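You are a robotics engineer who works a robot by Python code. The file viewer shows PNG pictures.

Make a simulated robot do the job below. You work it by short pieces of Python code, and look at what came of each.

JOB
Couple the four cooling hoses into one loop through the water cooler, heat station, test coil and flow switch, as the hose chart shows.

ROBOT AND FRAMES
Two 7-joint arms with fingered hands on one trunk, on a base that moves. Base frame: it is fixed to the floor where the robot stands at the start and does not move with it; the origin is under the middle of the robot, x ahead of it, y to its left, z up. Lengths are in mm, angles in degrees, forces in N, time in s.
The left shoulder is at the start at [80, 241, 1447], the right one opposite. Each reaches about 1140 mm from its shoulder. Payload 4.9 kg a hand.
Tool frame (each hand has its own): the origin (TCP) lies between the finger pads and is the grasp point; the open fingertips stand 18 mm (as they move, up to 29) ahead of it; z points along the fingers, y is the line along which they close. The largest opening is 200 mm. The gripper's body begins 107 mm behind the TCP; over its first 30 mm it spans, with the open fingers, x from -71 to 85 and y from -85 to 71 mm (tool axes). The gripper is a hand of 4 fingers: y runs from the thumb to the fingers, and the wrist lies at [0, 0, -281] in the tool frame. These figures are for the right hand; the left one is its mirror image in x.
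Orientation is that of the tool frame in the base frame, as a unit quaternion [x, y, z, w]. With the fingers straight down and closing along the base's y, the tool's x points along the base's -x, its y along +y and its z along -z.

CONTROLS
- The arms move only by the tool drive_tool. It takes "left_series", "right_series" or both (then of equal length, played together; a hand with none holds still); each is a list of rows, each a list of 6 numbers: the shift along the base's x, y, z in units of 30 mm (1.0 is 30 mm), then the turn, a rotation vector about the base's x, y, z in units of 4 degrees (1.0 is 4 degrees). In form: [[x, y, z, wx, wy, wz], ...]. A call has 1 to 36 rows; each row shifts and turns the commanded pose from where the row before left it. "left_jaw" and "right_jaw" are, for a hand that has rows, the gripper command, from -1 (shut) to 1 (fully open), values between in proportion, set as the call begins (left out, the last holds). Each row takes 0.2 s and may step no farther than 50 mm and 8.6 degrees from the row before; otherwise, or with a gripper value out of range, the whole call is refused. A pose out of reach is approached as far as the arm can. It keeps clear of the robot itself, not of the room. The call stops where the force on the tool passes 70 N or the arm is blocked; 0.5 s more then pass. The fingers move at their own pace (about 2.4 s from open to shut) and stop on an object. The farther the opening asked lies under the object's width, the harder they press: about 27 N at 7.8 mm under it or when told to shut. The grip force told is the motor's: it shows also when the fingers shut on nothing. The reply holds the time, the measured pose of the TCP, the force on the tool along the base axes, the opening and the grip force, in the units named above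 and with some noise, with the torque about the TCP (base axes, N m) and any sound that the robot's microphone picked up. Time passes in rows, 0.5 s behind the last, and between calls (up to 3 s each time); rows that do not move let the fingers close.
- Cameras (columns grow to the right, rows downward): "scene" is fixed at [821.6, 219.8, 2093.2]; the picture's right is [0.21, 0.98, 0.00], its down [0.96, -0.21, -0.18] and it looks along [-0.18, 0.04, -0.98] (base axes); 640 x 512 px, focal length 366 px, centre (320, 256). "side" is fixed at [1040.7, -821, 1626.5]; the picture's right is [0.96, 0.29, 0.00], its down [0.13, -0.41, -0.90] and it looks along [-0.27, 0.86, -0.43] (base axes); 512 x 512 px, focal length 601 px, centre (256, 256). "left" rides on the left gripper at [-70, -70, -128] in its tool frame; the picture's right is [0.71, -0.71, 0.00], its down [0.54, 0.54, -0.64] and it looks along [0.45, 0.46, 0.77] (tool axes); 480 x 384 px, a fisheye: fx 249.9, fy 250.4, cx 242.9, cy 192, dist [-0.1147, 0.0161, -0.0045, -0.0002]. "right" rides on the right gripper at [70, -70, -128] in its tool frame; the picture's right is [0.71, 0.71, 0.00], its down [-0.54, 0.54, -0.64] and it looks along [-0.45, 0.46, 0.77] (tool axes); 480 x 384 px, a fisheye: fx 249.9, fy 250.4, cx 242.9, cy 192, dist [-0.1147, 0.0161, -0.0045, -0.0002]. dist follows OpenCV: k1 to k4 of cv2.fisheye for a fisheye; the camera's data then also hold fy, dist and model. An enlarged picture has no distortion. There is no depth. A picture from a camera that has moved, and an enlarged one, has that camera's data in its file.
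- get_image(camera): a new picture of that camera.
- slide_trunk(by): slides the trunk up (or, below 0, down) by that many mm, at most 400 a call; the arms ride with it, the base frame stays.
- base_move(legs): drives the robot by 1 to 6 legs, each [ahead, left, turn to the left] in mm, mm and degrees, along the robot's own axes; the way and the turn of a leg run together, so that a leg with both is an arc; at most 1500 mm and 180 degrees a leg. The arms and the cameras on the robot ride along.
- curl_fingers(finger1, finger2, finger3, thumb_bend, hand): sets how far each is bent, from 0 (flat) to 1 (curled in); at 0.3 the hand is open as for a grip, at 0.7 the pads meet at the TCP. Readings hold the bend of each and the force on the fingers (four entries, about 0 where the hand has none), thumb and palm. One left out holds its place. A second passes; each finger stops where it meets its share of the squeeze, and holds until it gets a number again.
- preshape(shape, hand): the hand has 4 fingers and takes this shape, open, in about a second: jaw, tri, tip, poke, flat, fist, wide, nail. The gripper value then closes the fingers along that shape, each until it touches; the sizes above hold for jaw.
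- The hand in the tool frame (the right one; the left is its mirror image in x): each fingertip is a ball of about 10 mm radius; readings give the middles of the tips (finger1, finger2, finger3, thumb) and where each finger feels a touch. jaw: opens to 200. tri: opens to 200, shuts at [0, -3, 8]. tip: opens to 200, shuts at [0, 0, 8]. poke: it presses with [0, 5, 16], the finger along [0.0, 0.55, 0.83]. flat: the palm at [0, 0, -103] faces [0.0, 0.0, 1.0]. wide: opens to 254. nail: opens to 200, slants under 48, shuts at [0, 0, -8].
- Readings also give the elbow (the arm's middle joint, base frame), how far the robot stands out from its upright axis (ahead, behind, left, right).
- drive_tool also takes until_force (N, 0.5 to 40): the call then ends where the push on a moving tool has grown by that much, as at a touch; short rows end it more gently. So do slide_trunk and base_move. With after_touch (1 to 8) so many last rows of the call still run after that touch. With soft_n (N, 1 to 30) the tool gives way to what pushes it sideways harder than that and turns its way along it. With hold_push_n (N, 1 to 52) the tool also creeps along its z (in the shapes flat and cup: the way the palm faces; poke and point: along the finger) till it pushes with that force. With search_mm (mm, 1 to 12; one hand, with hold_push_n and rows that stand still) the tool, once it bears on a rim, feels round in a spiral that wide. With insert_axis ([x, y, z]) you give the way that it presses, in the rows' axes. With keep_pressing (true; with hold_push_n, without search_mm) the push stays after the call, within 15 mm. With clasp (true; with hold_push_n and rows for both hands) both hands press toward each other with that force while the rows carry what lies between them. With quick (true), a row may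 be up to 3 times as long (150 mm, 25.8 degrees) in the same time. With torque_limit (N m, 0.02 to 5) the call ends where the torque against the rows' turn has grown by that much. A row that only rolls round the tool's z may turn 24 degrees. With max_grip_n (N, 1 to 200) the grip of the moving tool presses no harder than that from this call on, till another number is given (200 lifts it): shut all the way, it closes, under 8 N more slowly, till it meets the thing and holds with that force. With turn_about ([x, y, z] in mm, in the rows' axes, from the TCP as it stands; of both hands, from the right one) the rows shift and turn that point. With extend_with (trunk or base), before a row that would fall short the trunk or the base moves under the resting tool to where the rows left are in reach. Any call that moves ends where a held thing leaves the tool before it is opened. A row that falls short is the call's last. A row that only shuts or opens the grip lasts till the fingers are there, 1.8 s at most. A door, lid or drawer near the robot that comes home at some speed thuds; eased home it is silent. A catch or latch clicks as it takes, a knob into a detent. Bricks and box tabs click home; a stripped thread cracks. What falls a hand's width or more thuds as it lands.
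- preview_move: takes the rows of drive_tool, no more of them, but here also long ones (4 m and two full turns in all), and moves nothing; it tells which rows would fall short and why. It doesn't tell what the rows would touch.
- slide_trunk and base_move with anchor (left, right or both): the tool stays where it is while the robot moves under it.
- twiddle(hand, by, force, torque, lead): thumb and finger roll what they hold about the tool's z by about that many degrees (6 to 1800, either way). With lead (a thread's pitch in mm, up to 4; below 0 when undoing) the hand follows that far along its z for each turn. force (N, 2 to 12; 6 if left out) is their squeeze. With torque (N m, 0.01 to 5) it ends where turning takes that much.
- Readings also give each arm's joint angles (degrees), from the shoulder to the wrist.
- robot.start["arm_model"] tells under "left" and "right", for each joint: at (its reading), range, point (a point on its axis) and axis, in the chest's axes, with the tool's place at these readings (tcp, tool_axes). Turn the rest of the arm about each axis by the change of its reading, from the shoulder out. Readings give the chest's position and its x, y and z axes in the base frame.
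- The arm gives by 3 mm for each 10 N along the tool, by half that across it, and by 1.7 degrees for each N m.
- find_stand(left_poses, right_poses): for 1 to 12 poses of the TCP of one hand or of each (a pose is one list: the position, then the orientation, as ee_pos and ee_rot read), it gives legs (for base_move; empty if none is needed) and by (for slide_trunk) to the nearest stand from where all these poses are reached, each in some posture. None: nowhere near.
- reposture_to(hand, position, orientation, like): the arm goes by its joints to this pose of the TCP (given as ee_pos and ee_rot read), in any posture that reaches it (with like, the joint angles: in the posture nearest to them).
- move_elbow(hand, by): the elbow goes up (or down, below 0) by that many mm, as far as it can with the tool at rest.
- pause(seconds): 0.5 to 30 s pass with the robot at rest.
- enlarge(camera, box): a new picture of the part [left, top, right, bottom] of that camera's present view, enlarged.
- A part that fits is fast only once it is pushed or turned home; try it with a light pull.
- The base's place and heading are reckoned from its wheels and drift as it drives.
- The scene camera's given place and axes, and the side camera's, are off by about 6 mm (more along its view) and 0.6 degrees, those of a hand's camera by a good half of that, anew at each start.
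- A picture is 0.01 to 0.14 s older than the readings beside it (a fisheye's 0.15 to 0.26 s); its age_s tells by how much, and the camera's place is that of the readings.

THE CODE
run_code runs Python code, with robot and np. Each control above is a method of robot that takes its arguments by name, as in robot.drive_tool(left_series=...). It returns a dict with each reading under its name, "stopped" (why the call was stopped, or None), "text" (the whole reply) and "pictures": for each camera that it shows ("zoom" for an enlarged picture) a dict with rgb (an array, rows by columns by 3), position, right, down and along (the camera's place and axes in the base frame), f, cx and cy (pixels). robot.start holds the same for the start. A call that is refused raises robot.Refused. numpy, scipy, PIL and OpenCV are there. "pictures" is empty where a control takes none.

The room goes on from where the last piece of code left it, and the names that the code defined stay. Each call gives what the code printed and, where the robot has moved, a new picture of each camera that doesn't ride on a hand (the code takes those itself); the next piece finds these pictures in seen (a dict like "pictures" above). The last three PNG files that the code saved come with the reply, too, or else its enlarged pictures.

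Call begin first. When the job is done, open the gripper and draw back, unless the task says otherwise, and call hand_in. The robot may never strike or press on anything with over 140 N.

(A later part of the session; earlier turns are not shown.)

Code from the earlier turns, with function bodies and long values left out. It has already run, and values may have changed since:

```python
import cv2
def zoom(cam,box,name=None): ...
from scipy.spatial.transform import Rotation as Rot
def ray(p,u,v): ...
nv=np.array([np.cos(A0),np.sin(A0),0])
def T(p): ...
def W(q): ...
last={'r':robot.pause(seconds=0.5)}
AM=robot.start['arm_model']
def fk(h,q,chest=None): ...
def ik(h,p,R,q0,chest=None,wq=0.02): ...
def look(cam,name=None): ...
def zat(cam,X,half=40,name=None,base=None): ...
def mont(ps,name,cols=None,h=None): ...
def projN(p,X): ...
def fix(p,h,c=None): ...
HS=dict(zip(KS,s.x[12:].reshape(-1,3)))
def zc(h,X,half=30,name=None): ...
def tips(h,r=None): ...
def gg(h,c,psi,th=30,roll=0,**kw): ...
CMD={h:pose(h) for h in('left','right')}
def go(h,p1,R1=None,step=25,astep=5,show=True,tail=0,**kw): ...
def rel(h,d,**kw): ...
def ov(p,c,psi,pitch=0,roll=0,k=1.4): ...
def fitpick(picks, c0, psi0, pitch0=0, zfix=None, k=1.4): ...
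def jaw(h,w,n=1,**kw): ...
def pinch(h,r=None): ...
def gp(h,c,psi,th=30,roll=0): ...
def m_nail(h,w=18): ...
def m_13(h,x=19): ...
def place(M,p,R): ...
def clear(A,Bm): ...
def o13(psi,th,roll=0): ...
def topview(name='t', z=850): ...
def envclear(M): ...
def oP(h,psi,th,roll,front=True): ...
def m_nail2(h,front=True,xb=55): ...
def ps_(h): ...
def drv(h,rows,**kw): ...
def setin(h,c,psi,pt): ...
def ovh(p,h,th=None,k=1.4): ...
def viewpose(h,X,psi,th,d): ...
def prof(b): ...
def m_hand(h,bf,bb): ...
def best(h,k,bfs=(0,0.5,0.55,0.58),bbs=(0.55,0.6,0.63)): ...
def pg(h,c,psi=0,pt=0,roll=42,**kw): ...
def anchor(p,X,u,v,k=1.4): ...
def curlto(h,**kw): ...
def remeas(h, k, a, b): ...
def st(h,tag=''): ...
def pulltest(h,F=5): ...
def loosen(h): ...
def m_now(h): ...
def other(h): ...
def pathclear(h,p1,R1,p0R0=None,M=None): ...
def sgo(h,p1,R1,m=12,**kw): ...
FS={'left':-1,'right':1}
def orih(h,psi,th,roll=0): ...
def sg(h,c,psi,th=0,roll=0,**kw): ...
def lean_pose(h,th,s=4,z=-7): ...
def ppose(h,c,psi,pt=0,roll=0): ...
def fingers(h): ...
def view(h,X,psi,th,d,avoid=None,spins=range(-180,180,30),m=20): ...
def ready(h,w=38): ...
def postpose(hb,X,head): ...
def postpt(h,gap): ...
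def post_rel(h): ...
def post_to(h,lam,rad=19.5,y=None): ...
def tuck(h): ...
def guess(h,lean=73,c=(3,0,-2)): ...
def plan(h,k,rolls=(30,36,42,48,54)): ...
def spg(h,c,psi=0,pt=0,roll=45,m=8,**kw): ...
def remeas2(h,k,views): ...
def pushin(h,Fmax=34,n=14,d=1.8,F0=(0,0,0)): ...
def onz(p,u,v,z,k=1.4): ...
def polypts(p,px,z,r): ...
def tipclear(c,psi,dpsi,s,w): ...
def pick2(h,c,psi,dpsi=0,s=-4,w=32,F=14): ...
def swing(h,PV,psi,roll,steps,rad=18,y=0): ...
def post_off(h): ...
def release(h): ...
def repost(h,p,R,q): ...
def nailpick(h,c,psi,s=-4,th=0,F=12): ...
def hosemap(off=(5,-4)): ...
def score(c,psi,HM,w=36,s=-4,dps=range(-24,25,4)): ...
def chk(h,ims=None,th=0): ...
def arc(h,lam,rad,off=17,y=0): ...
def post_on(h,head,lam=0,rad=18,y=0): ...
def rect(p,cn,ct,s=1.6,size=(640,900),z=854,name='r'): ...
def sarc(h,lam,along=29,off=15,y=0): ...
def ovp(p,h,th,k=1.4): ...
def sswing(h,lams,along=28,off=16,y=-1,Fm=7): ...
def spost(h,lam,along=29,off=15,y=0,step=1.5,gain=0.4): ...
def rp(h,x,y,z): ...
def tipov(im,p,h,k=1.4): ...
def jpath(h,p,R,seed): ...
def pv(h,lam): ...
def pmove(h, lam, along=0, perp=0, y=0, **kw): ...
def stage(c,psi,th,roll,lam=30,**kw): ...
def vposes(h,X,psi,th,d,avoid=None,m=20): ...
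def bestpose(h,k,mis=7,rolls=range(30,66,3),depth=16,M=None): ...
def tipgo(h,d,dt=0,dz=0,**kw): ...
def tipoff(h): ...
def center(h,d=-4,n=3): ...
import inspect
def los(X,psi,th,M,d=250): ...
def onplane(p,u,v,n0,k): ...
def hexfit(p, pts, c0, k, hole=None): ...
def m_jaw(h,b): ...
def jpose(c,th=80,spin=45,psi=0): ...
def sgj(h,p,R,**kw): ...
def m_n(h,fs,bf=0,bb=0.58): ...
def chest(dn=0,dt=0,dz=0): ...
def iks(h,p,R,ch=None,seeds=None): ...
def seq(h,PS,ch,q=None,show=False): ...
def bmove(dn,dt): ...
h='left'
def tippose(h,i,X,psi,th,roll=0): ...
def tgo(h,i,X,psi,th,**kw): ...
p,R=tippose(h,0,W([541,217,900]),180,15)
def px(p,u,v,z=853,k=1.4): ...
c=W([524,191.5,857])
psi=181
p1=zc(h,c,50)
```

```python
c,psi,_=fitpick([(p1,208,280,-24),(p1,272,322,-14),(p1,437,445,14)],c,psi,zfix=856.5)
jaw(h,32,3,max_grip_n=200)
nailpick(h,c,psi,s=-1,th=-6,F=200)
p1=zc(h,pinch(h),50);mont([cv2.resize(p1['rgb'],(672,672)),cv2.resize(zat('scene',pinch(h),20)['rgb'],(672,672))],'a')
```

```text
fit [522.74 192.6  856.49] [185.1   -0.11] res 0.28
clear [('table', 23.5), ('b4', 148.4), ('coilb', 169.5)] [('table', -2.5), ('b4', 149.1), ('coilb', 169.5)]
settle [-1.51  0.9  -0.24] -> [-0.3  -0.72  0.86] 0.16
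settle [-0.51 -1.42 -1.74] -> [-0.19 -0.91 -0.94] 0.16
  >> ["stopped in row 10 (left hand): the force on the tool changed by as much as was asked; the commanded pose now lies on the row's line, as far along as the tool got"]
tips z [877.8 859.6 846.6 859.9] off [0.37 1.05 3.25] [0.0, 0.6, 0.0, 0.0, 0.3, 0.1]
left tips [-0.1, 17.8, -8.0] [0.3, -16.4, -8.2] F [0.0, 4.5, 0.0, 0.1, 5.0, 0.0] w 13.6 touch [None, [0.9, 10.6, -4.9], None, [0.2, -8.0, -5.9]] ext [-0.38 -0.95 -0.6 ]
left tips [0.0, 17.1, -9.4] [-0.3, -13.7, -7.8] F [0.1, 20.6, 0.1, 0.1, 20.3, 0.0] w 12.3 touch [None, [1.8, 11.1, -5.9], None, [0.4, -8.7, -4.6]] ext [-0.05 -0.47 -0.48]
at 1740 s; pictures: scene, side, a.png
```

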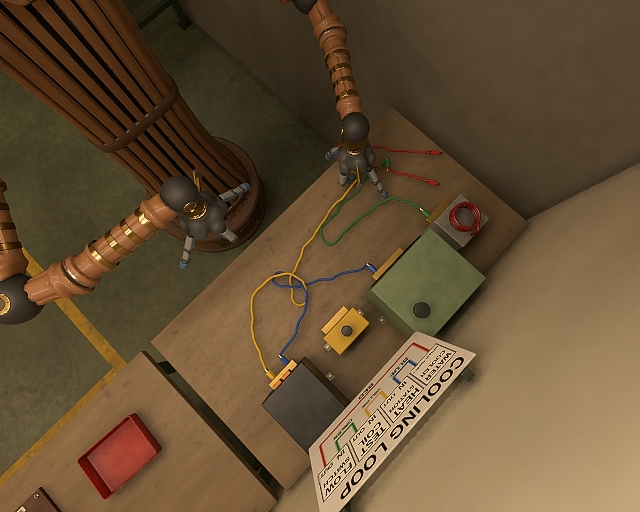

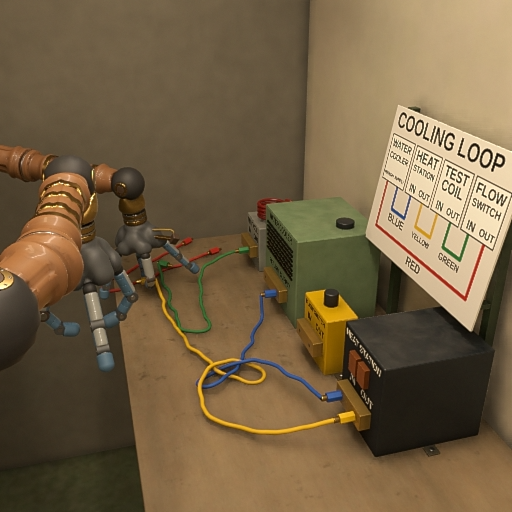

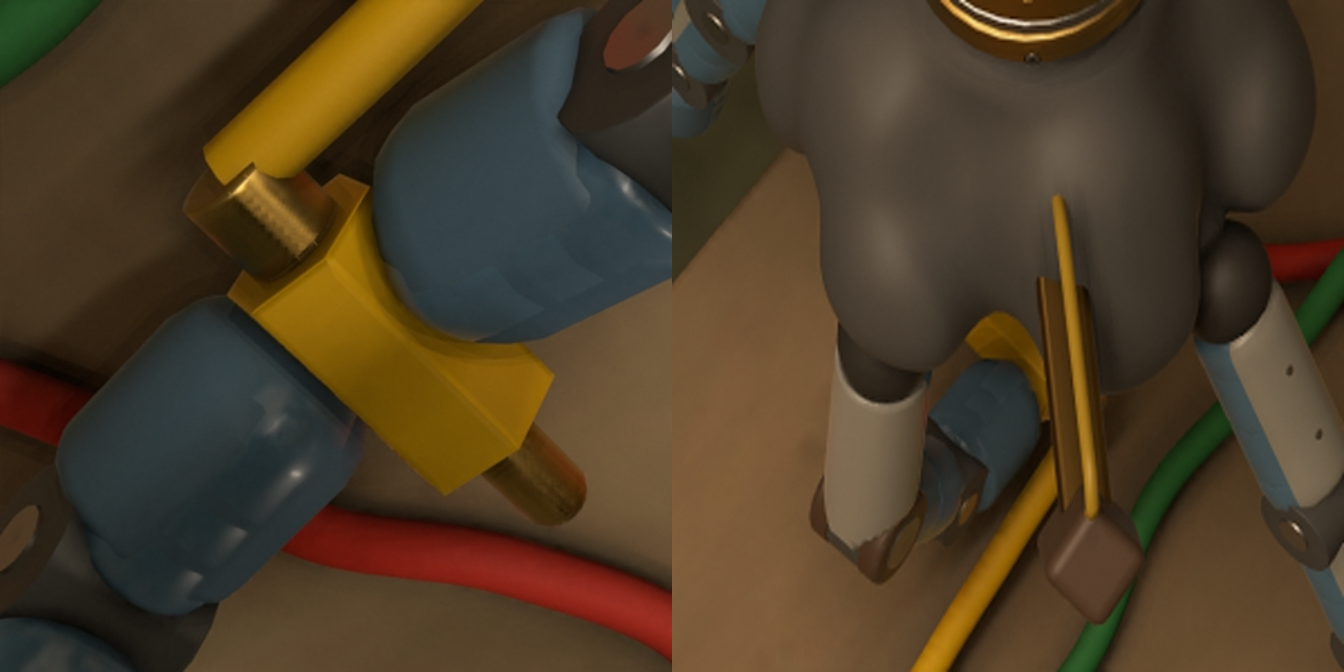

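```python
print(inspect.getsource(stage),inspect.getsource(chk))
ims=[]
def mv(c,psi,th=0,roll=0,step=12,astep=4,uf=None):
    kw={'until_force':uf} if uf else {}
    r=sg(h,W(c),psi,th,roll,step=step,astep=astep,show=False,tail=2,m=5,**kw);ps_(h);return r
mv([522,190,900],180,0)
mv([530,205,905],120,0)
mv([560,230,915],80,0)
ims.append(zc(h,pinch(h),50))
mv([620,290,925],55,0)
ims.append(zc(h,pinch(h),50))
mont(ims,'a');topview('t')
```

```text
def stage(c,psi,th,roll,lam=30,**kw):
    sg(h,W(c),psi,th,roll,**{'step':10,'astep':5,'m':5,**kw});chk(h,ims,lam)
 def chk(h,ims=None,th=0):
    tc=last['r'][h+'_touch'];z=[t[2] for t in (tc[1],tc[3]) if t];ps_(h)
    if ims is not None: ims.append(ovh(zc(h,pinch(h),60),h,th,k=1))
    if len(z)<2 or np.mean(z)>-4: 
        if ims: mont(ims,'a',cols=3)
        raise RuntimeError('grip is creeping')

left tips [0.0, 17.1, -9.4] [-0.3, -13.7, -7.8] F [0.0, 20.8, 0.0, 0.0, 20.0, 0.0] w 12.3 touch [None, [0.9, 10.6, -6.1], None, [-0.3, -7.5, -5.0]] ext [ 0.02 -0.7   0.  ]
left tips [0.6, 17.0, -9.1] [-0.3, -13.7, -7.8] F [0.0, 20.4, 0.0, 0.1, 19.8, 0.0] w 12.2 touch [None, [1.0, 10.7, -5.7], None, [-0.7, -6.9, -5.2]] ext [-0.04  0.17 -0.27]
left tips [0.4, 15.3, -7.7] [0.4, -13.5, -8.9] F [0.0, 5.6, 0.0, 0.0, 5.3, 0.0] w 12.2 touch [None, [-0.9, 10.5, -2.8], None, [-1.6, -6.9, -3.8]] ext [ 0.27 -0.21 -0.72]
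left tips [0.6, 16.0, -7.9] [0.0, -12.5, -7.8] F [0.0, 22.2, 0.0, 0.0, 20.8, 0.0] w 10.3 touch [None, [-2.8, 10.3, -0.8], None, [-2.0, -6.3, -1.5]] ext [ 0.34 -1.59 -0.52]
at 1750 s; pictures: scene, side, a.png, t.png
```

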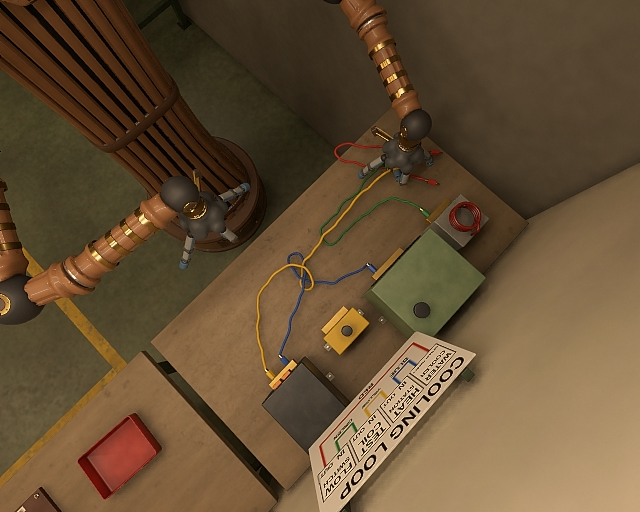

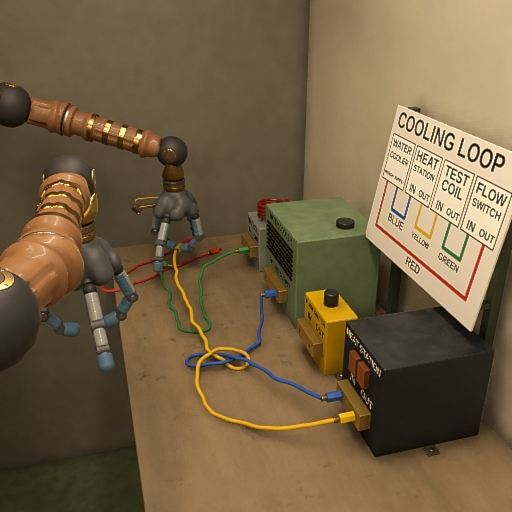

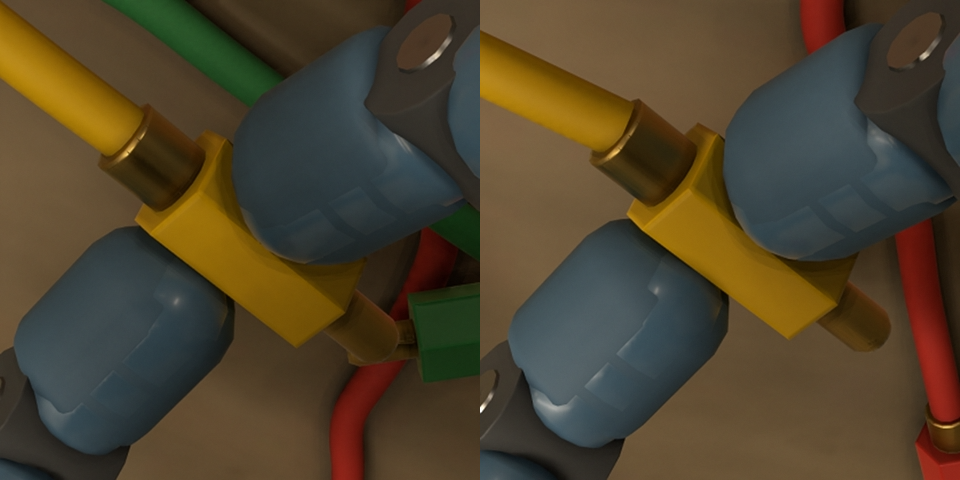

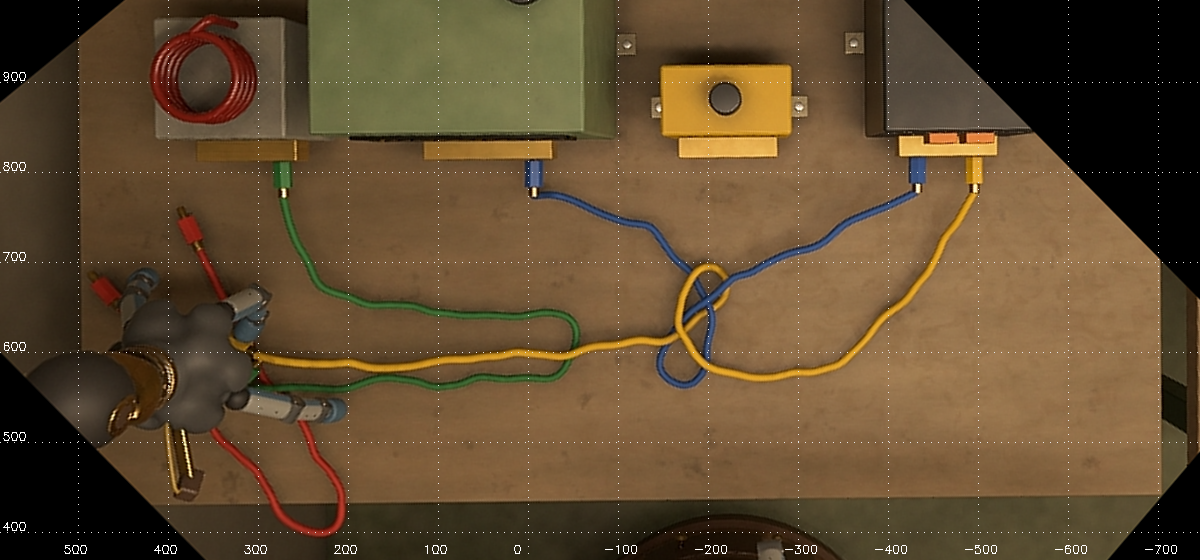

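```python
mv([575,230,900],55,0,step=10)
mv([520,130,890],40,0,step=10)
mv([512,100,878],15,0,step=8)
p1=zc(h,pinch(h),50)
mont([cv2.resize(p1['rgb'],(672,672)),cv2.resize(look(h)['rgb'],(840,672))],'a');topview('t')
```

```text
left tips [0.6, 16.0, -7.9] [0.0, -12.5, -7.8] F [0.0, 24.1, 0.0, 0.0, 23.8, 0.0] w 10.0 touch [None, [-1.5, 10.0, -1.3], None, [-1.3, -6.1, -0.1]] ext [-0.3  -0.17 -0.18]
left tips [0.6, 16.0, -7.9] [0.0, -12.5, -7.8] F [0.0, 24.2, 0.1, 0.0, 24.0, 0.0] w 10.0 touch [None, [-1.4, 10.6, -0.4], None, [-0.8, -5.7, -0.7]] ext [-0.16 -0.11 -0.31]
Traceback (most recent call last):
  File "code246", line 3, in <module>
    mv([512,100,878],15,0,step=8)
    ~~^^^^^^^^^^^^^^^^^^^^^^^^^^^
  File "code245", line 5, in mv
    r=sg(h,W(c),psi,th,roll,step=step,astep=astep,show=False,tail=2,m=5,**kw);ps_(h);return r
  File "code79", line 24, in sg
    def sg(h,c,psi,th=0,roll=0,**kw): return sgo(h,*gp(h,c,psi,th,roll),**kw)
                                             ~~~^^^^^^^^^^^^^^^^^^^^^^^^^^^^^
  File "code79", line 18, in sgo
    if e[1]<m or o<m: raise RuntimeError(f'path too tight {e} other hand {o}')
                      ^^^^^^^^^^^^^^^^^^^^^^^^^^^^^^^^^^^^^^^^^^^^^^^^^^^^^^^^
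RuntimeError: path too tight ('table', 4.0) other hand 206.2
at 1756 s; pictures: scene, side
```

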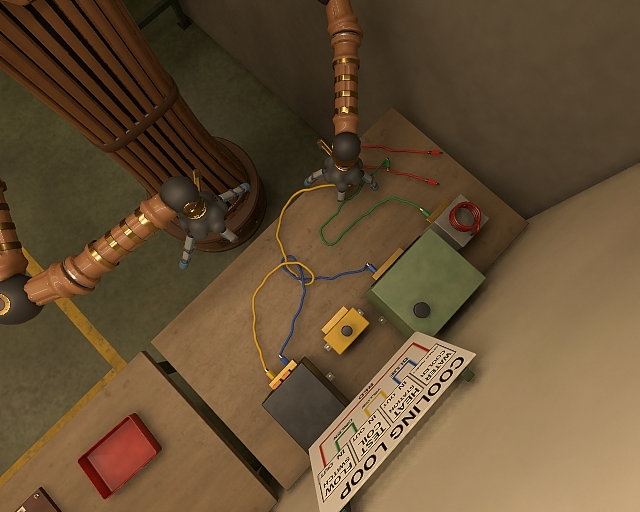

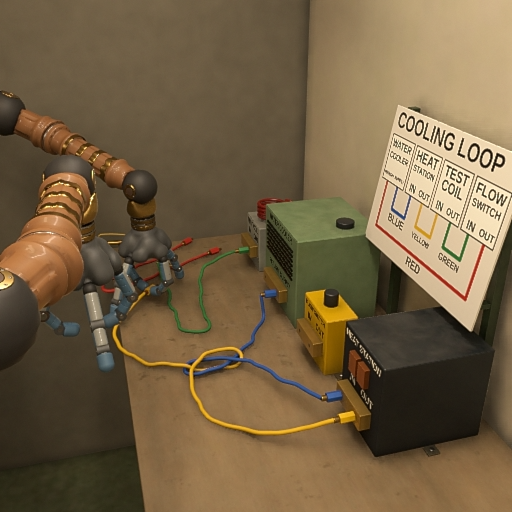

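```python
print(last['r']['left_fingertips'])
gg(h,W([508,125,880]),25,8,step=6,tail=1);ps_(h);print([T(x).round() for x in tips(h)])
p1=zc(h,pinch(h),50)
mont([cv2.resize(p1['rgb'],(672,672)),cv2.resize(look(h)['rgb'],(840,672))],'a');topview('t')
```

```text
[[-116.1, -0.1, 5.7], [0.6, 16.0, -7.9], [115.9, 0.3, 6.2], [0.0, -12.5, -7.8]]
left t 1756.8 pinch [511.55 123.52 880.02] err [ 2.53 -0.04  0.12] 0.2 F [ 0.2  -0.61 -0.3 ] elb [ 203.  385. 1313.] q [  59.   75. -116.  102.   60.  -68.  -10.]
left tips [0.6, 16.0, -7.9] [0.0, -12.5, -7.8] F [0.0, 24.4, 0.0, 0.0, 24.0, 0.0] w 10.0 touch [None, [-1.3, 10.6, -1.6], None, [-0.2, -5.7, -0.9]] ext [ 0.2  -0.61 -0.3 ]
[array([408.,  77., 850.]), array([518., 111., 880.]), array([616., 174., 882.]), array([505., 136., 880.])]
at 1757 s; pictures: scene, side, a.png, t.png
```

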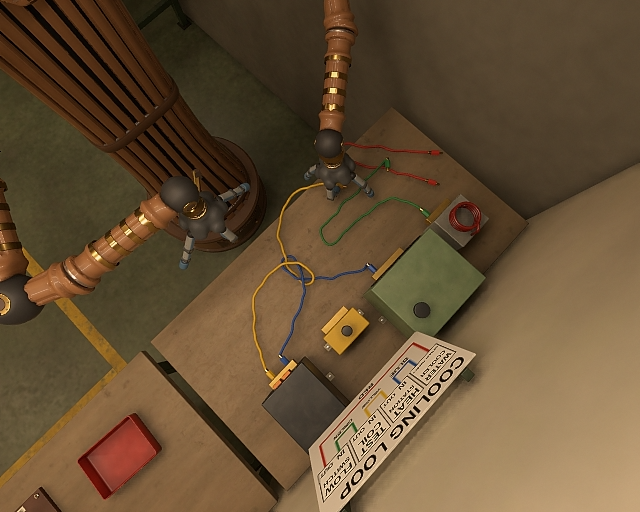

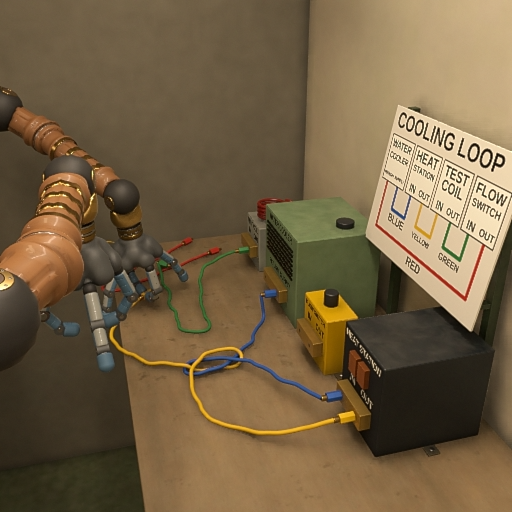

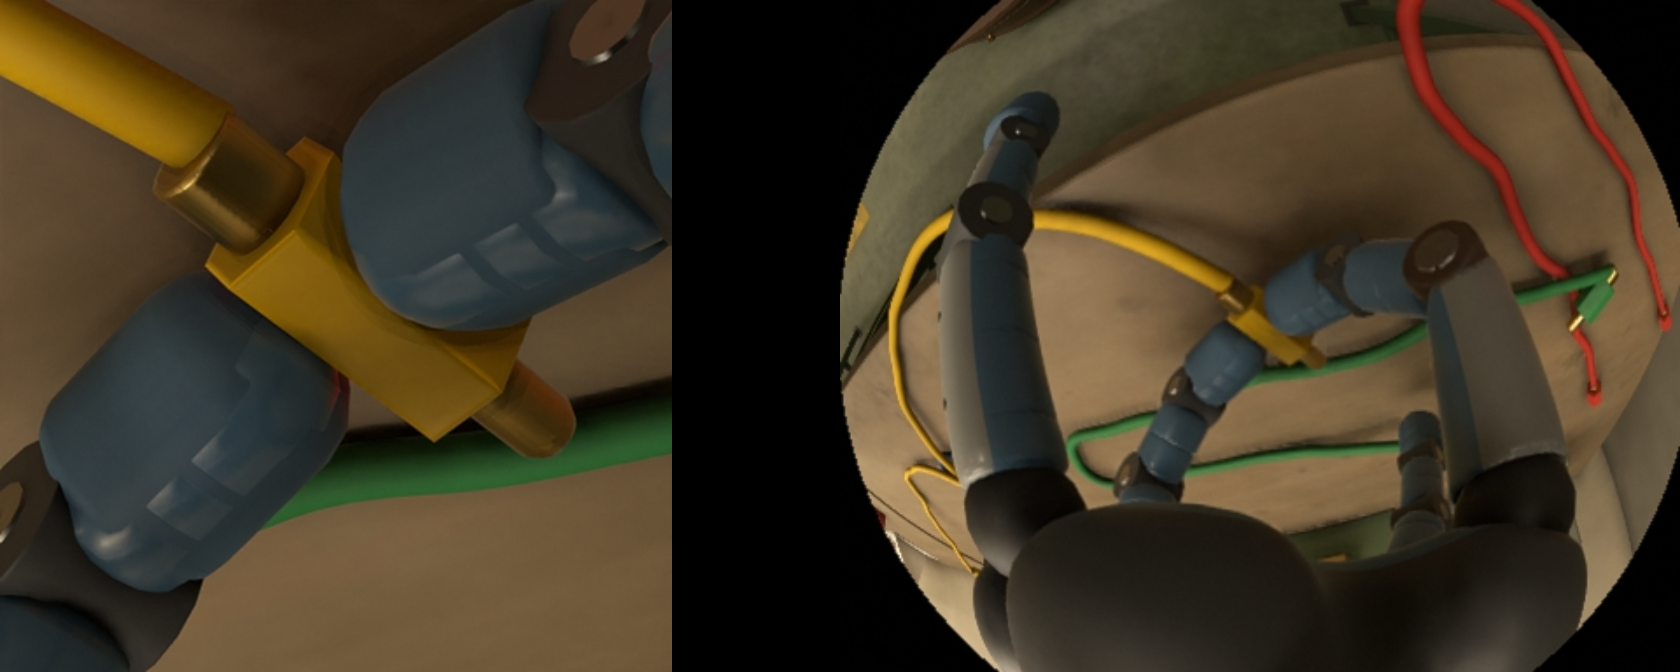

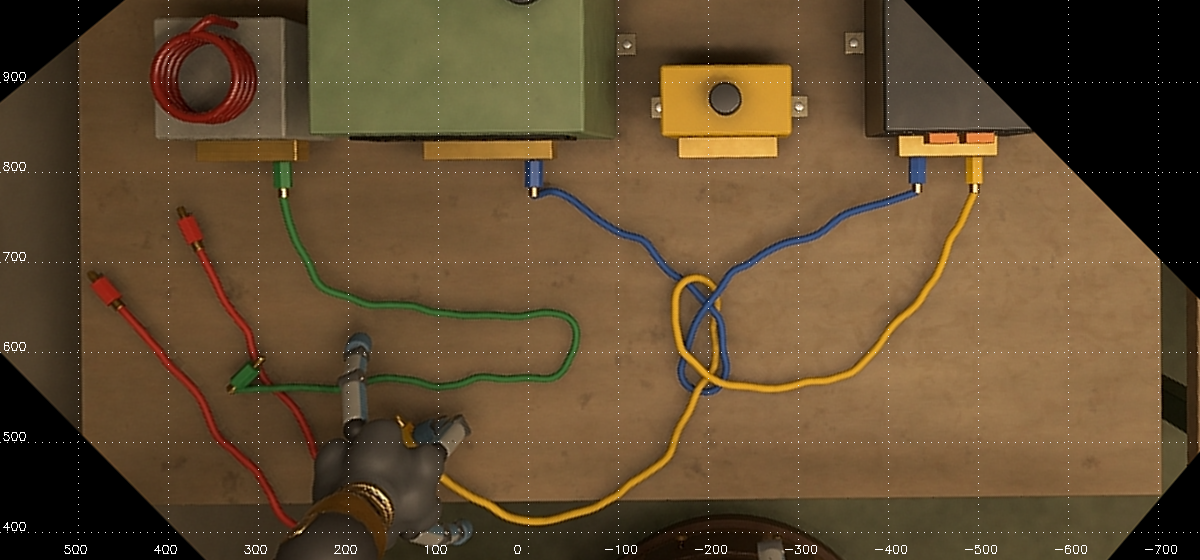

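```python
PSI=22;PV=W([492,122,872])
gg(h,PV,PSI,8,step=6,tail=1,show=False)
r=rel(h,[0,0,-14],step=1.2,until_force=2.5,show=False);print(T(pinch(h)));ps_(h)
drv(h,[[0]*6]*6,left_jaw=-1,max_grip_n=6);ps_(h)
drv(h,[[0]*6]*6,left_jaw=-1,max_grip_n=6);ps_(h)
ims=[zc(h,pinch(h),50)]
for i in range(6):
    r=rel(h,[0,0,-1.5],step=1.5,tail=2,show=False);F=T(r['left_mean force']);print(T(pinch(h)),end=' ');ps_(h)
    if F[2]>11:break
ims.append(zc(h,pinch(h),50));mont(ims,'a')
```

```text
>> ["stopped in row 8 (left hand): the force on the tool changed by as much as was asked; the commanded pose now lies on the row's line, as far along as the tool got"]
[494.97 120.27 865.61]
left tips [0.6, 16.0, -7.9] [0.0, -12.5, -7.8] F [0.1, 26.3, 0.1, 0.0, 25.5, 0.1] w 10.4 touch [None, [0.1, 8.9, -2.6], None, [1.9, -7.4, -1.8]] ext [-0.02 -0.94 -0.2 ]
left tips [1.3, 16.0, -8.0] [0.0, -13.9, -7.6] F [0.0, 7.5, 0.0, 0.0, 7.9, 0.0] w 10.4 touch [None, [1.6, 9.2, -2.9], None, [1.8, -6.6, -1.4]] ext [-0.13 -0.12  0.59]
left tips [1.3, 16.0, -8.0] [0.0, -13.9, -7.6] F [0.1, 7.1, 0.0, 0.0, 7.6, 0.0] w 10.4 touch [None, [0.4, 8.9, -3.4], None, [2.2, -7.6, -2.4]] ext [-0.08 -0.22  1.48]
[494.8  120.72 865.21] left tips [1.3, 16.0, -8.0] [0.0, -13.9, -7.6] F [0.0, 8.1, 0.1, 0.1, 9.3, 0.0] w 10.8 touch [None, [0.3, 8.7, -3.4], None, [2.0, -6.1, -2.1]] ext [0.89 0.15 3.34]
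[492.86 119.72 864.61] left tips [1.3, 16.0, -8.0] [0.0, -13.9, -7.6] F [0.1, 9.3, 0.0, 0.0, 10.6, 0.1] w 11.1 touch [None, [1.7, 9.3, -2.8], None, [1.5, -7.6, -1.3]] ext [0.92 0.32 5.39]
[492.91 119.23 864.59] left tips [1.2, 16.0, -8.8] [-0.2, -12.5, -7.8] F [0.0, 10.7, 0.1, 0.0, 10.5, 0.0] w 11.4 touch [None, [2.3, 10.2, -3.4], None, [2.3, -6.5, -2.2]] ext [ 0.3  -0.56  6.67]
[494.58 120.17 864.51] left tips [1.5, 17.6, -9.3] [-0.1, -13.5, -9.1] F [0.0, 11.5, 0.0, 0.1, 10.2, 0.0] w 11.7 touch [None, [1.1, 10.0, -3.6], None, [2.2, -7.6, -2.6]] ext [ 1.55 -0.64  9.64]
[494.32 120.38 863.65] left tips [0.6, 16.6, -8.7] [-0.1, -13.5, -9.1] F [0.0, 12.6, 0.1, 0.1, 13.4, 0.1] w 12.7 touch [None, [1.2, 10.6, -4.4], None, [2.1, -6.8, -4.1]] ext [-1.2  -0.25 13.41]
at 1767 s; pictures: scene, side, a.png
```

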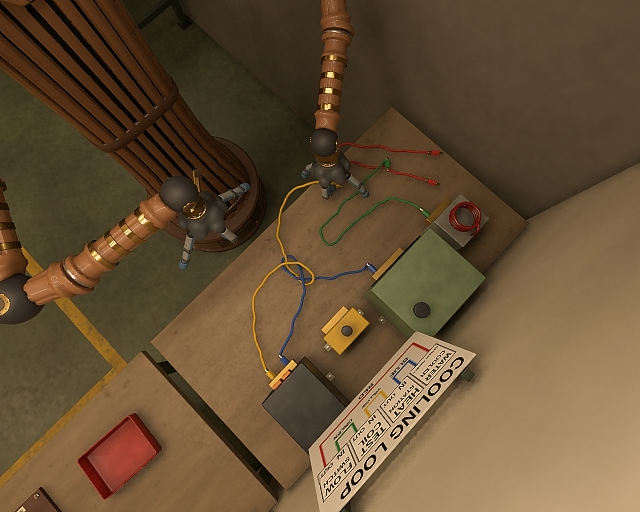

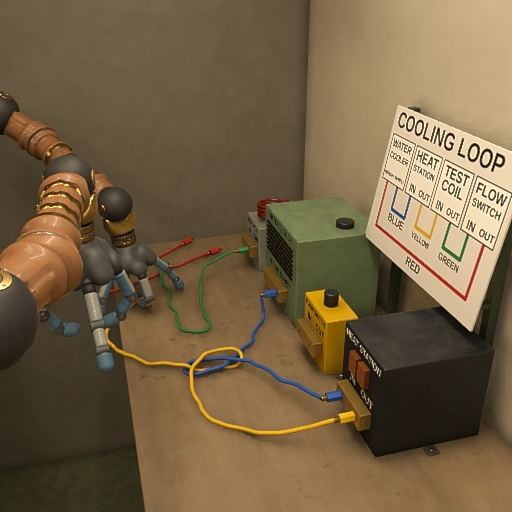

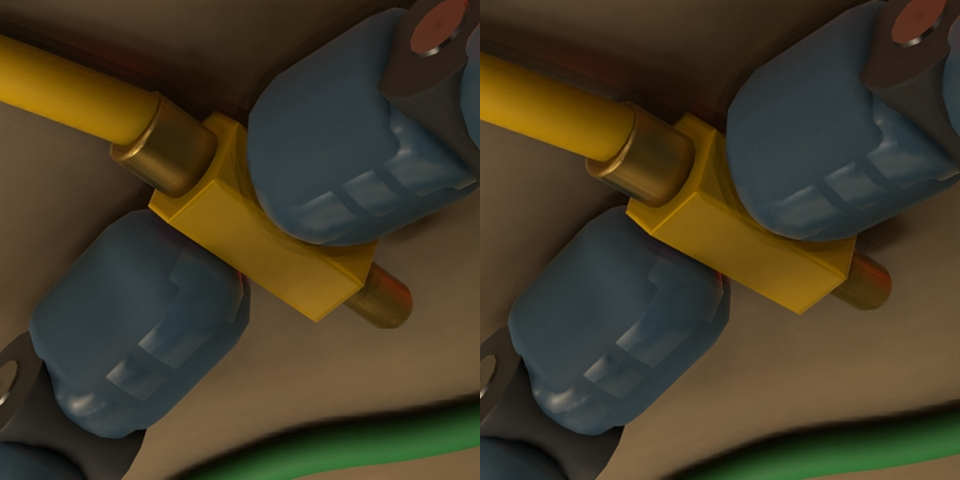

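```python
def leanto(h,th0,th1,psi,Ft=9,dth=5,ims=None):
    ths=list(np.arange(th0+dth,th1+0.1,dth))
    for th in ths:
        p,R=CMD[h];pv_=p+R@np.array([0,0,-6.5])
        F=T(last['r'].get(h+'_mean force',last['r'][h+'_ft_force']))
        pv_=pv_+W([np.clip(F[0]*0.12,-1,1),np.clip(F[1]*0.12,-1,1),np.clip((F[2]-Ft)*0.2,-1.5,1.5)])
        R1=orih(h,psi,th);r=go(h,pv_-R1@np.array([0,0,-6.5]),R1,astep=2.5,tail=2,show=False)
        print(th,T(pinch(h)),end=' ');ps_(h)
        f=r[h+'_finger forces']
        if r['stopped'] or max(f[0],f[2],f[5])>2 or np.linalg.norm(r[h+'_mean force'])>22: print('check');break
    return th
ims=[]
th=leanto(h,8,33,PSI);ims.append(ovh(zc(h,pinch(h),50),h,th,k=1));ims.append(cv2.resize(look(h)['rgb'],(600,480)))
mont(ims,'a')
```

```text
13.0 [493.94 118.73 864.16] left tips [0.6, 16.6, -8.7] [0.1, -13.5, -8.9] F [0.0, 10.4, 0.0, 0.0, 13.5, 0.0] w 12.6 touch [None, [1.4, 10.1, -3.5], None, [1.0, -7.3, -2.8]] ext [-1.27  2.12 11.3 ]
18.0 [493.54 118.81 864.03] left tips [0.7, 16.6, -9.0] [0.1, -13.5, -8.9] F [0.0, 12.9, 0.1, 0.0, 12.6, 0.0] w 12.6 touch [None, [0.7, 10.0, -4.1], None, [0.6, -6.9, -3.6]] ext [-0.04  0.27 10.65]
23.0 [492.81 118.72 863.25] left tips [0.7, 16.6, -9.0] [-0.2, -13.8, -7.4] F [0.0, 12.1, 0.1, 0.0, 13.0, 0.1] w 12.6 touch [None, [0.5, 10.3, -4.2], None, [0.6, -6.4, -2.8]] ext [1.34 1.41 9.96]
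28.0 [493.3  119.25 862.32] left tips [1.6, 17.3, -7.3] [-0.2, -13.8, -7.4] F [0.0, 13.3, 0.1, 0.0, 12.7, 0.1] w 12.6 touch [None, [0.4, 11.1, -3.6], None, [0.7, -7.0, -2.9]] ext [ 0.14 -0.15 10.2 ]
33.0 [492.9  119.05 862.34] left tips [1.6, 17.3, -7.3] [-0.2, -13.8, -7.4] F [0.0, 12.3, 0.0, 0.0, 12.3, 0.1] w 12.5 touch [None, [0.8, 11.8, -4.2], None, [1.0, -8.4, -3.0]] ext [-0.38  1.2   9.14]
at 1771 s; pictures: scene, side, a.png
```

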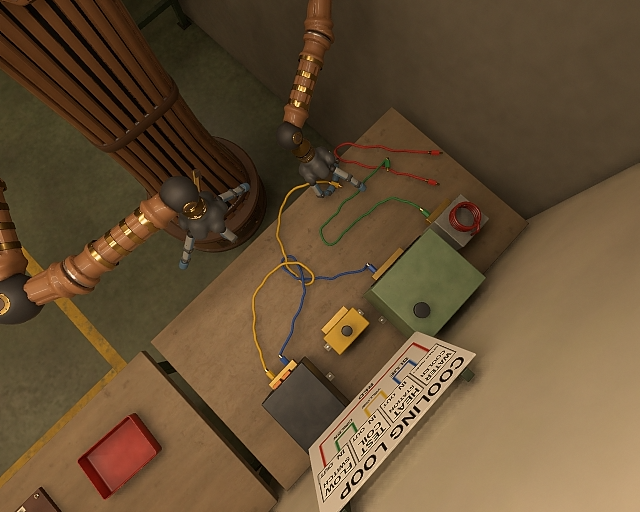

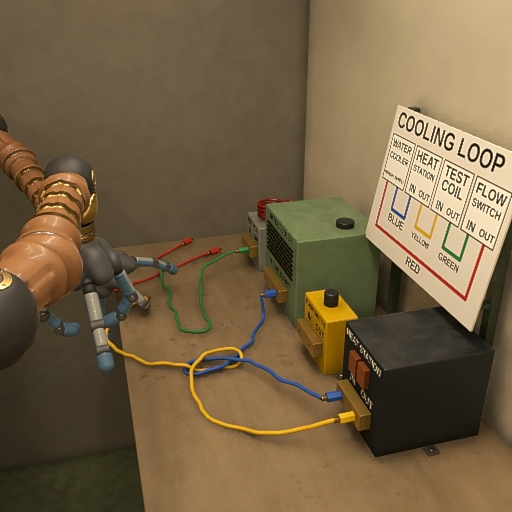

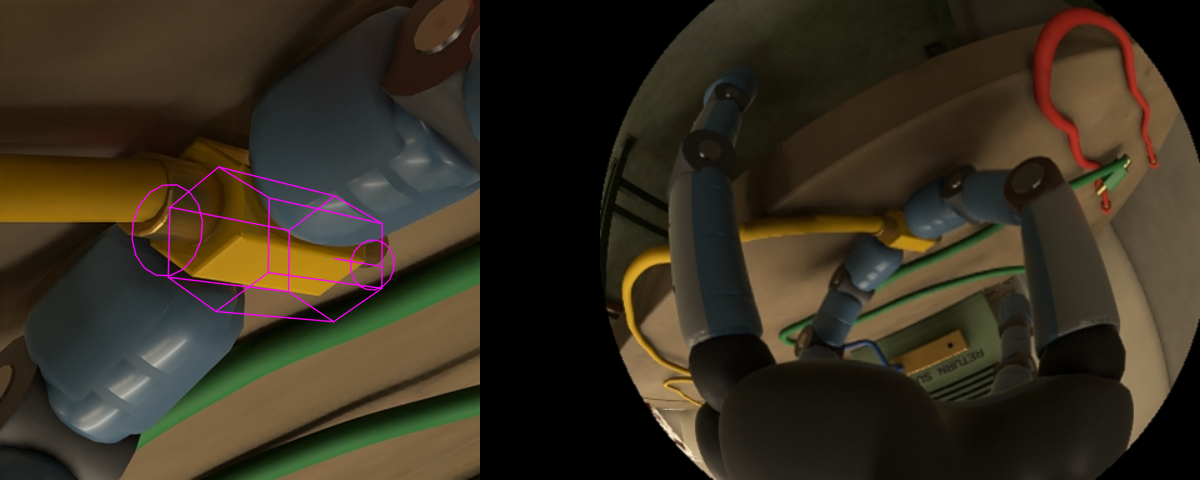

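```python
ims=[]
th=leanto(h,33,58,PSI,Ft=11);ims.append(ovh(zc(h,pinch(h),50),h,th,k=1));ims.append(cv2.resize(look(h)['rgb'],(600,480)));ims.append(cv2.resize(zat('scene',pinch(h),14)['rgb'],(480,480)))
print([T(x).round() for x in tips(h)],last['r']['left_joint angles'])
mont(ims,'a')
```

```text
38.0 [491.07 118.56 861.26] left tips [0.1, 18.2, -7.8] [-0.2, -13.8, -7.4] F [0.0, 13.7, 0.1, 0.1, 12.3, 0.1] w 12.3 touch [None, [0.9, 11.1, -3.6], None, [1.4, -8.1, -2.6]] ext [-1.02 -0.61 10.28]
43.0 [493.42 118.32 860.02] left tips [0.1, 18.2, -7.8] [-0.2, -13.8, -7.4] F [0.1, 10.2, 0.1, 0.1, 10.9, 0.0] w 12.3 touch [None, [-1.4, 10.9, -5.0], None, [0.7, -7.7, -2.2]] ext [0.27 0.12 8.78]
48.0 [493.22 118.12 860.05] left tips [0.1, 18.2, -7.8] [-0.2, -13.8, -7.4] F [0.0, 9.4, 0.0, 0.0, 9.3, 0.1] w 12.2 touch [None, [-1.3, 10.8, -5.1], None, [1.1, -8.0, -3.1]] ext [0.03 0.48 8.49]
53.0 [493.47 118.47 860.36] left tips [2.1, 17.8, -7.9] [-0.2, -13.8, -7.4] F [0.0, 10.2, 0.1, 0.0, 10.0, 0.0] w 12.3 touch [None, [-1.7, 10.8, -6.0], None, [-0.1, -8.7, -4.1]] ext [-0.93  0.82 10.37]
58.0 [490.95 118.83 861.36] left tips [1.0, 18.3, -8.2] [0.0, -14.9, -8.2] F [0.1, 10.2, 0.1, 0.1, 9.7, 0.0] w 12.8 touch [None, [-2.7, 11.0, -6.1], None, [-0.1, -7.8, -3.6]] ext [-1.07  1.31 10.32]
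[array([445., 102., 755.]), array([497., 104., 862.]), array([558., 148., 951.]), array([485., 134., 861.])] [65.8, 61.0, -137.0, 112.5, -18.8, -80.1, 22.3]
at 1777 s; pictures: scene, side, a.png
```

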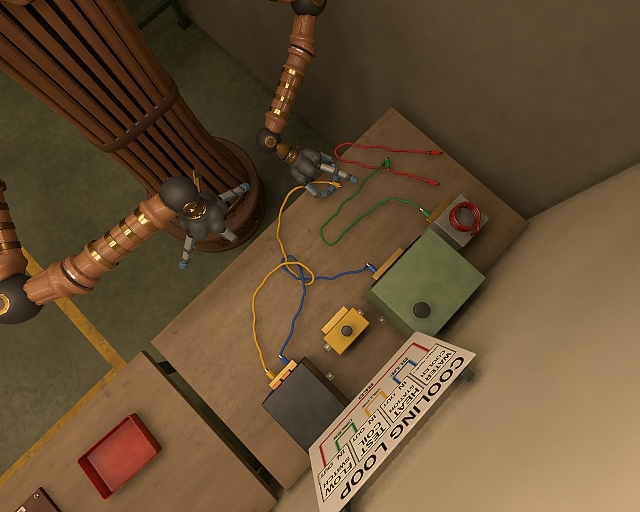

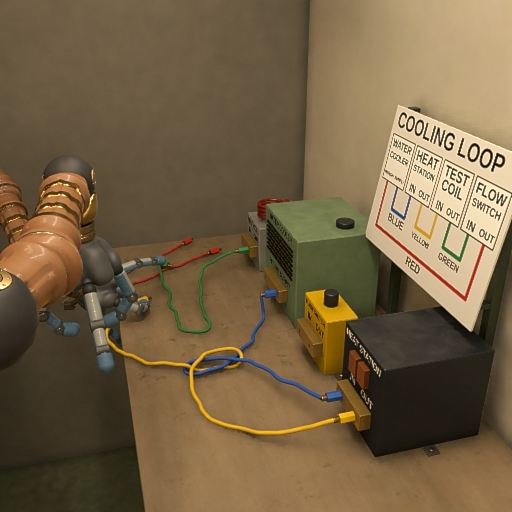

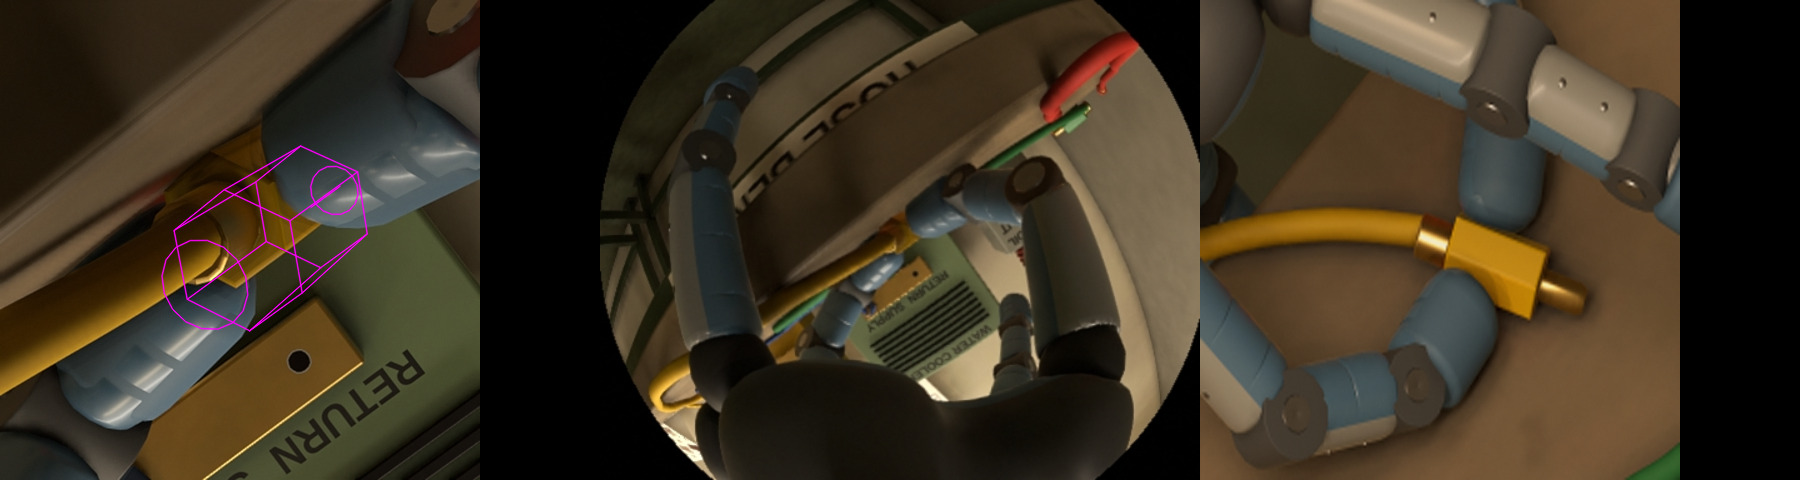

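```python
q0=np.array(last['r']['left_joint angles'])
for ch in [(0,0,0),(0,0,-120),(-80,0,0),(0,80,0),(0,80,-120)]:
  for t_ in (120,220):
    out=[]
    for sp in (-135,-45,45):
        p,R=jpose(W([437,t_,856]),80,sp);out.append((sp,iks('left',p,R,chest(*ch),[q0,[90,40,-100,100,0,-40,0]])))
    print(ch,t_,out)
FS['right']=1
for psi in (100,120,140):
    p,R=tippose('right',0,W([455,120,875]),psi,-25);print(psi,iks('right',p,R),round(clear(place(m_now('right'),p,R),place(m_now('left'),*gp('left',W([439,120,860]),0,58)))))
p=rect(fix(look('left'),'left'),470,120) if False else None
pz=zoom('scene',[290,150,370,230]);pz=dict(pz,position=pz['position']+W([-4,-4.5,7]))
im=cv2.resize(pz['rgb'],(800,800));s=800/pz['rgb'].shape[0]
for n_ in (435,445,455):
    u,v=projN(pz,np.array([W([n_,t_,848]) for t_ in range(20,260,6)]))
    for a,b in zip(u,v):cv2.circle(im,(int(a*s),int(b*s)),1,(0,255,255),-1)
u,v=projN(pz,tips('left'))
for a,b in zip(u,v):cv2.circle(im,(int(a*s),int(b*s)),3,(255,0,255),-1)
mont([im],'a')
```

```text
(0, 0, 0) 120 [(-135, None), (-45, None), (45, None)]
(0, 0, 0) 220 [(-135, (5, array([102., -30., -32., 102.,  69., -68., 125.]), array([   4., -144., 1039.]))), (-45, (2, array([105., -31., -33., 102.,  68., -70.,  34.]), array([  16., -147., 1043.]))), (45, (0, array([ 107.,   55., -146.,  102.,   93.,   39.,   -2.]), array([-132.,  380., 1163.])))]
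(0, 0, -120) 120 [(-135, (23, array([ 84., -41., -29., 124.,  61., -59., 138.]), array([ -68., -227.,  963.]))), (-45, (18, array([ 89., -43., -31., 124.,  60., -63.,  46.]), array([ -45., -239.,  973.]))), (45, (0, array([ 107.,   56., -147.,  124.,  -63.,  -45.,  146.]), array([-133.,  385., 1049.])))]
(0, 0, -120) 220 [(-135, (9, array([ 98., -32., -33., 120.,  62., -70., 142.]), array([  -8., -162.,  926.]))), (-45, (5, array([102., -33., -35., 120.,  61., -72.,  50.]), array([   8., -168.,  932.]))), (45, (0, array([ 107.,   66., -143.,  120.,  -68.,  -40.,  163.]), array([-143.,  425., 1113.])))]
(-80, 0, 0) 120 [(-135, (16, array([ 91., -32., -39., 100.,  69., -49., 124.]), array([-109., -169., 1048.]))), (-45, (6, array([  89.,   50., -141.,  100.,  -70.,  -48., -105.]), array([ -98.,  360., 1134.]))), (45, (7, array([  93.,   47., -140.,  100.,  -72.,  -44.,  162.]), array([-122.,  347., 1118.])))]
(-80, 0, 0) 220 [(-135, (9, array([  97.,   53., -138.,   96.,  -80.,  -37.,   -4.]), array([-144.,  377., 1150.]))), (-45, (6, array([  90.,   57., -141.,   96.,  -75.,  -45.,  -92.]), array([-106.,  398., 1178.]))), (45, (0, array([ 107.,   45., -134.,   96.,  -86.,  -25.,  172.]), array([-191.,  333., 1110.])))]
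(0, 80, 0) 120 [(-135, None), (-45, None), (45, None)]
(0, 80, 0) 220 [(-135, (14, array([ 93., -37., -28., 105.,  70., -62., 121.]), array([ -27., -118., 1065.]))), (-45, (11, array([ 96., -38., -29., 105.,  69., -65.,  30.]), array([ -12., -124., 1070.]))), (45, None)]
(0, 80, -120) 120 [(-135, None), (-45, None), (45, None)]
(0, 80, -120) 220 [(-135, (20, array([ 87., -39., -30., 124.,  61., -62., 139.]), array([ -53., -137.,  956.]))), (-45, (16, array([ 91., -41., -31., 124.,  60., -65.,  47.]), array([ -31., -147.,  964.]))), (45, (0, array([ 107.,   58., -146.,  124.,  -63.,  -44.,  149.]), array([-136.,  474., 1062.])))]
100 (21, array([ -19.,   74., -103.,   56.,   74.,  -94.,   68.]), array([ 331., -269., 1317.])) 1
120 (27, array([ -20.,   76., -106.,   54.,   71.,  -88.,   49.]), array([ 330., -260., 1328.])) 2
140 (35, array([ -22.,   77., -109.,   51.,   68.,  -80.,   31.]), array([ 327., -250., 1334.])) -4
at 1777 s; pictures: a.png
```

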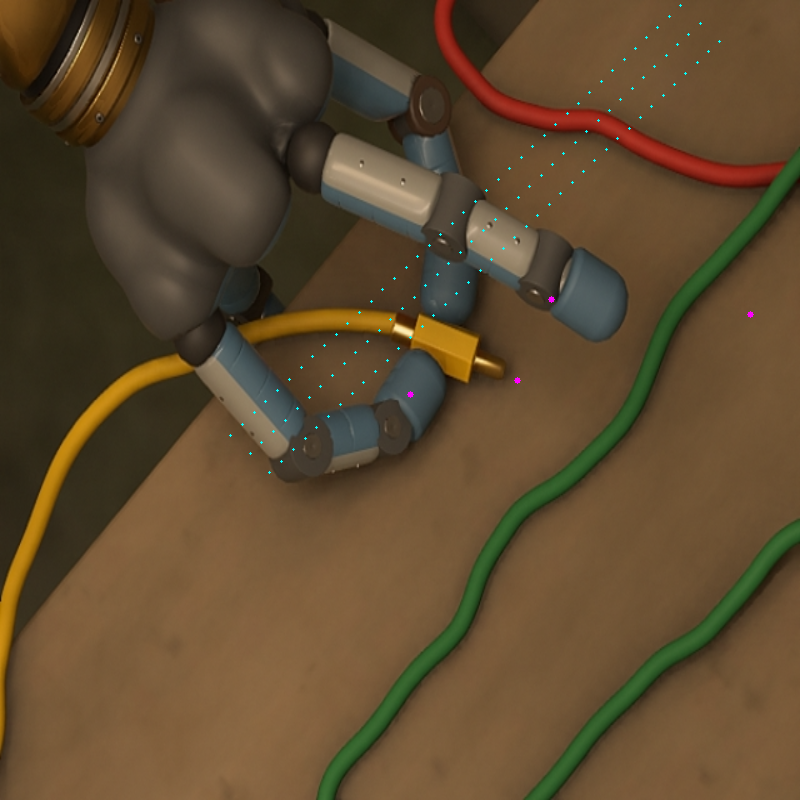

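```python
def chest(dn=0,dt=0,dz=0,dp=0):
    return (np.array(last['r']['chest position'])+W([dn,dt,dz]),Rot.from_euler('z',dp,degrees=True).as_matrix()@np.array(last['r']['chest axes']).T)
def seqP(h,poses,ch,q,show=False):
    q=np.array(q,float);mg=[];el=[];er=[];rg_=np.array(AM[h]['range'])
    for p,R in poses:
        q,e=ik(h,p,R,q,ch);mg.append(np.min(np.minimum(q-rg_[:,0],rg_[:,1]-q)));el.append(T(fk(h,q,ch)[2][3])[1]);er.append(e)
        if show:print(T(p).round(),q.round(),round(e,1),T(fk(h,q,ch)[2][3]).round())
    return round(min(mg)),round(max(el)),round(max(er))
LP=[gp('left',W([490,120,860]),10,58),gp('left',W([439,120,860]),0,58),jpose(W([437,120,856]),80,-135),jpose(W([600,200,950]),80,-135),jpose(HS['coilIN']-22*nv,80,-135)]
RP=[tippose('right',0,W([455,120,875]),115,-25)]
qL=last['r']['left_joint angles'];qR=[-20,76,-106,54,71,-88,49]
for dp in (0,15,30):
  for dz in (0,-150):
    for dn in (-40,-100,-160):
        print(dp,dz,dn,[(dt,seqP('left',LP,chest(dn,dt,dz,dp),qL),seqP('right',RP,chest(dn,dt,dz,dp),qR)[::2]) for dt in (-60,20,100)])
```

```text
0 0 -40 [(-60, (0, 375, 0), (9, 5)), (20, (0, 424, 0), (27, 0)), (100, (0, 474, 0), (27, 0))]
0 0 -100 [(-60, (0, 360, 26), (9, 34)), (20, (0, 409, 2), (21, 0)), (100, (0, 447, 0), (30, 0))]
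0 0 -160 [(-60, (0, 342, 68), (9, 64)), (20, (0, 390, 46), (9, 29)), (100, (1, 429, 29), (20, 0))]
0 -150 -40 [(-60, (0, 408, 0), (18, 0)), (20, (0, 462, 0), (17, 0)), (100, (0, 500, 0), (17, 0))]
0 -150 -100 [(-60, (1, 396, 0), (9, 10)), (20, (1, 449, 0), (20, 0)), (100, (2, 487, 0), (20, 0))]
0 -150 -160 [(-60, (0, 380, 6), (9, 42)), (20, (5, 431, 0), (9, 6)), (100, (6, 471, 0), (23, 0))]
15 0 -40 [(-60, (0, 369, 25), (25, 0)), (20, (0, 417, 2), (25, 0)), (100, (0, 454, 0), (26, 0))]
15 0 -100 [(-60, (1, 350, 68), (29, 0)), (20, (2, 397, 46), (27, 0)), (100, (3, 435, 31), (28, 0))]
15 0 -160 [(-60, (5, 326, 114), (9, 21)), (20, (5, 373, 93), (31, 0)), (100, (6, 410, 78), (30, 0))]
15 -150 -40 [(-60, (3, 406, 0), (15, 0)), (20, (3, 457, 0), (15, 0)), (100, (4, 493, 0), (16, 0))]
15 -150 -100 [(-60, (0, 389, 5), (18, 0)), (20, (7, 439, 0), (17, 0)), (100, (8, 476, 0), (18, 0))]
15 -150 -160 [(-60, (9, 368, 53), (20, 0)), (20, (6, 418, 31), (20, 0)), (100, (4, 455, 14), (20, 0))]
30 0 -40 [(-60, (3, 345, 73), (24, 0)), (20, (3, 394, 51), (25, 0)), (100, (5, 432, 35), (27, 0))]
30 0 -100 [(-60, (7, 321, 119), (26, 0)), (20, (7, 369, 98), (27, 0)), (100, (8, 407, 83), (29, 0))]
30 0 -160 [(-60, (9, 290, 167), (29, 0)), (20, (9, 338, 148), (29, 0)), (100, (9, 377, 133), (30, 0))]
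30 -150 -40 [(-60, (1, 385, 11), (14, 0)), (20, (9, 436, 0), (15, 0)), (100, (9, 474, 0), (17, 0))]
30 -150 -100 [(-60, (9, 364, 59), (16, 0)), (20, (8, 414, 37), (17, 0)), (100, (7, 453, 20), (19, 0))]
30 -150 -160 [(-60, (9, 338, 110), (18, 0)), (20, (9, 388, 89), (19, 0)), (100, (9, 427, 73), (20, 0))]
at 1777 s; pictures: none, as the robot has not moved
```

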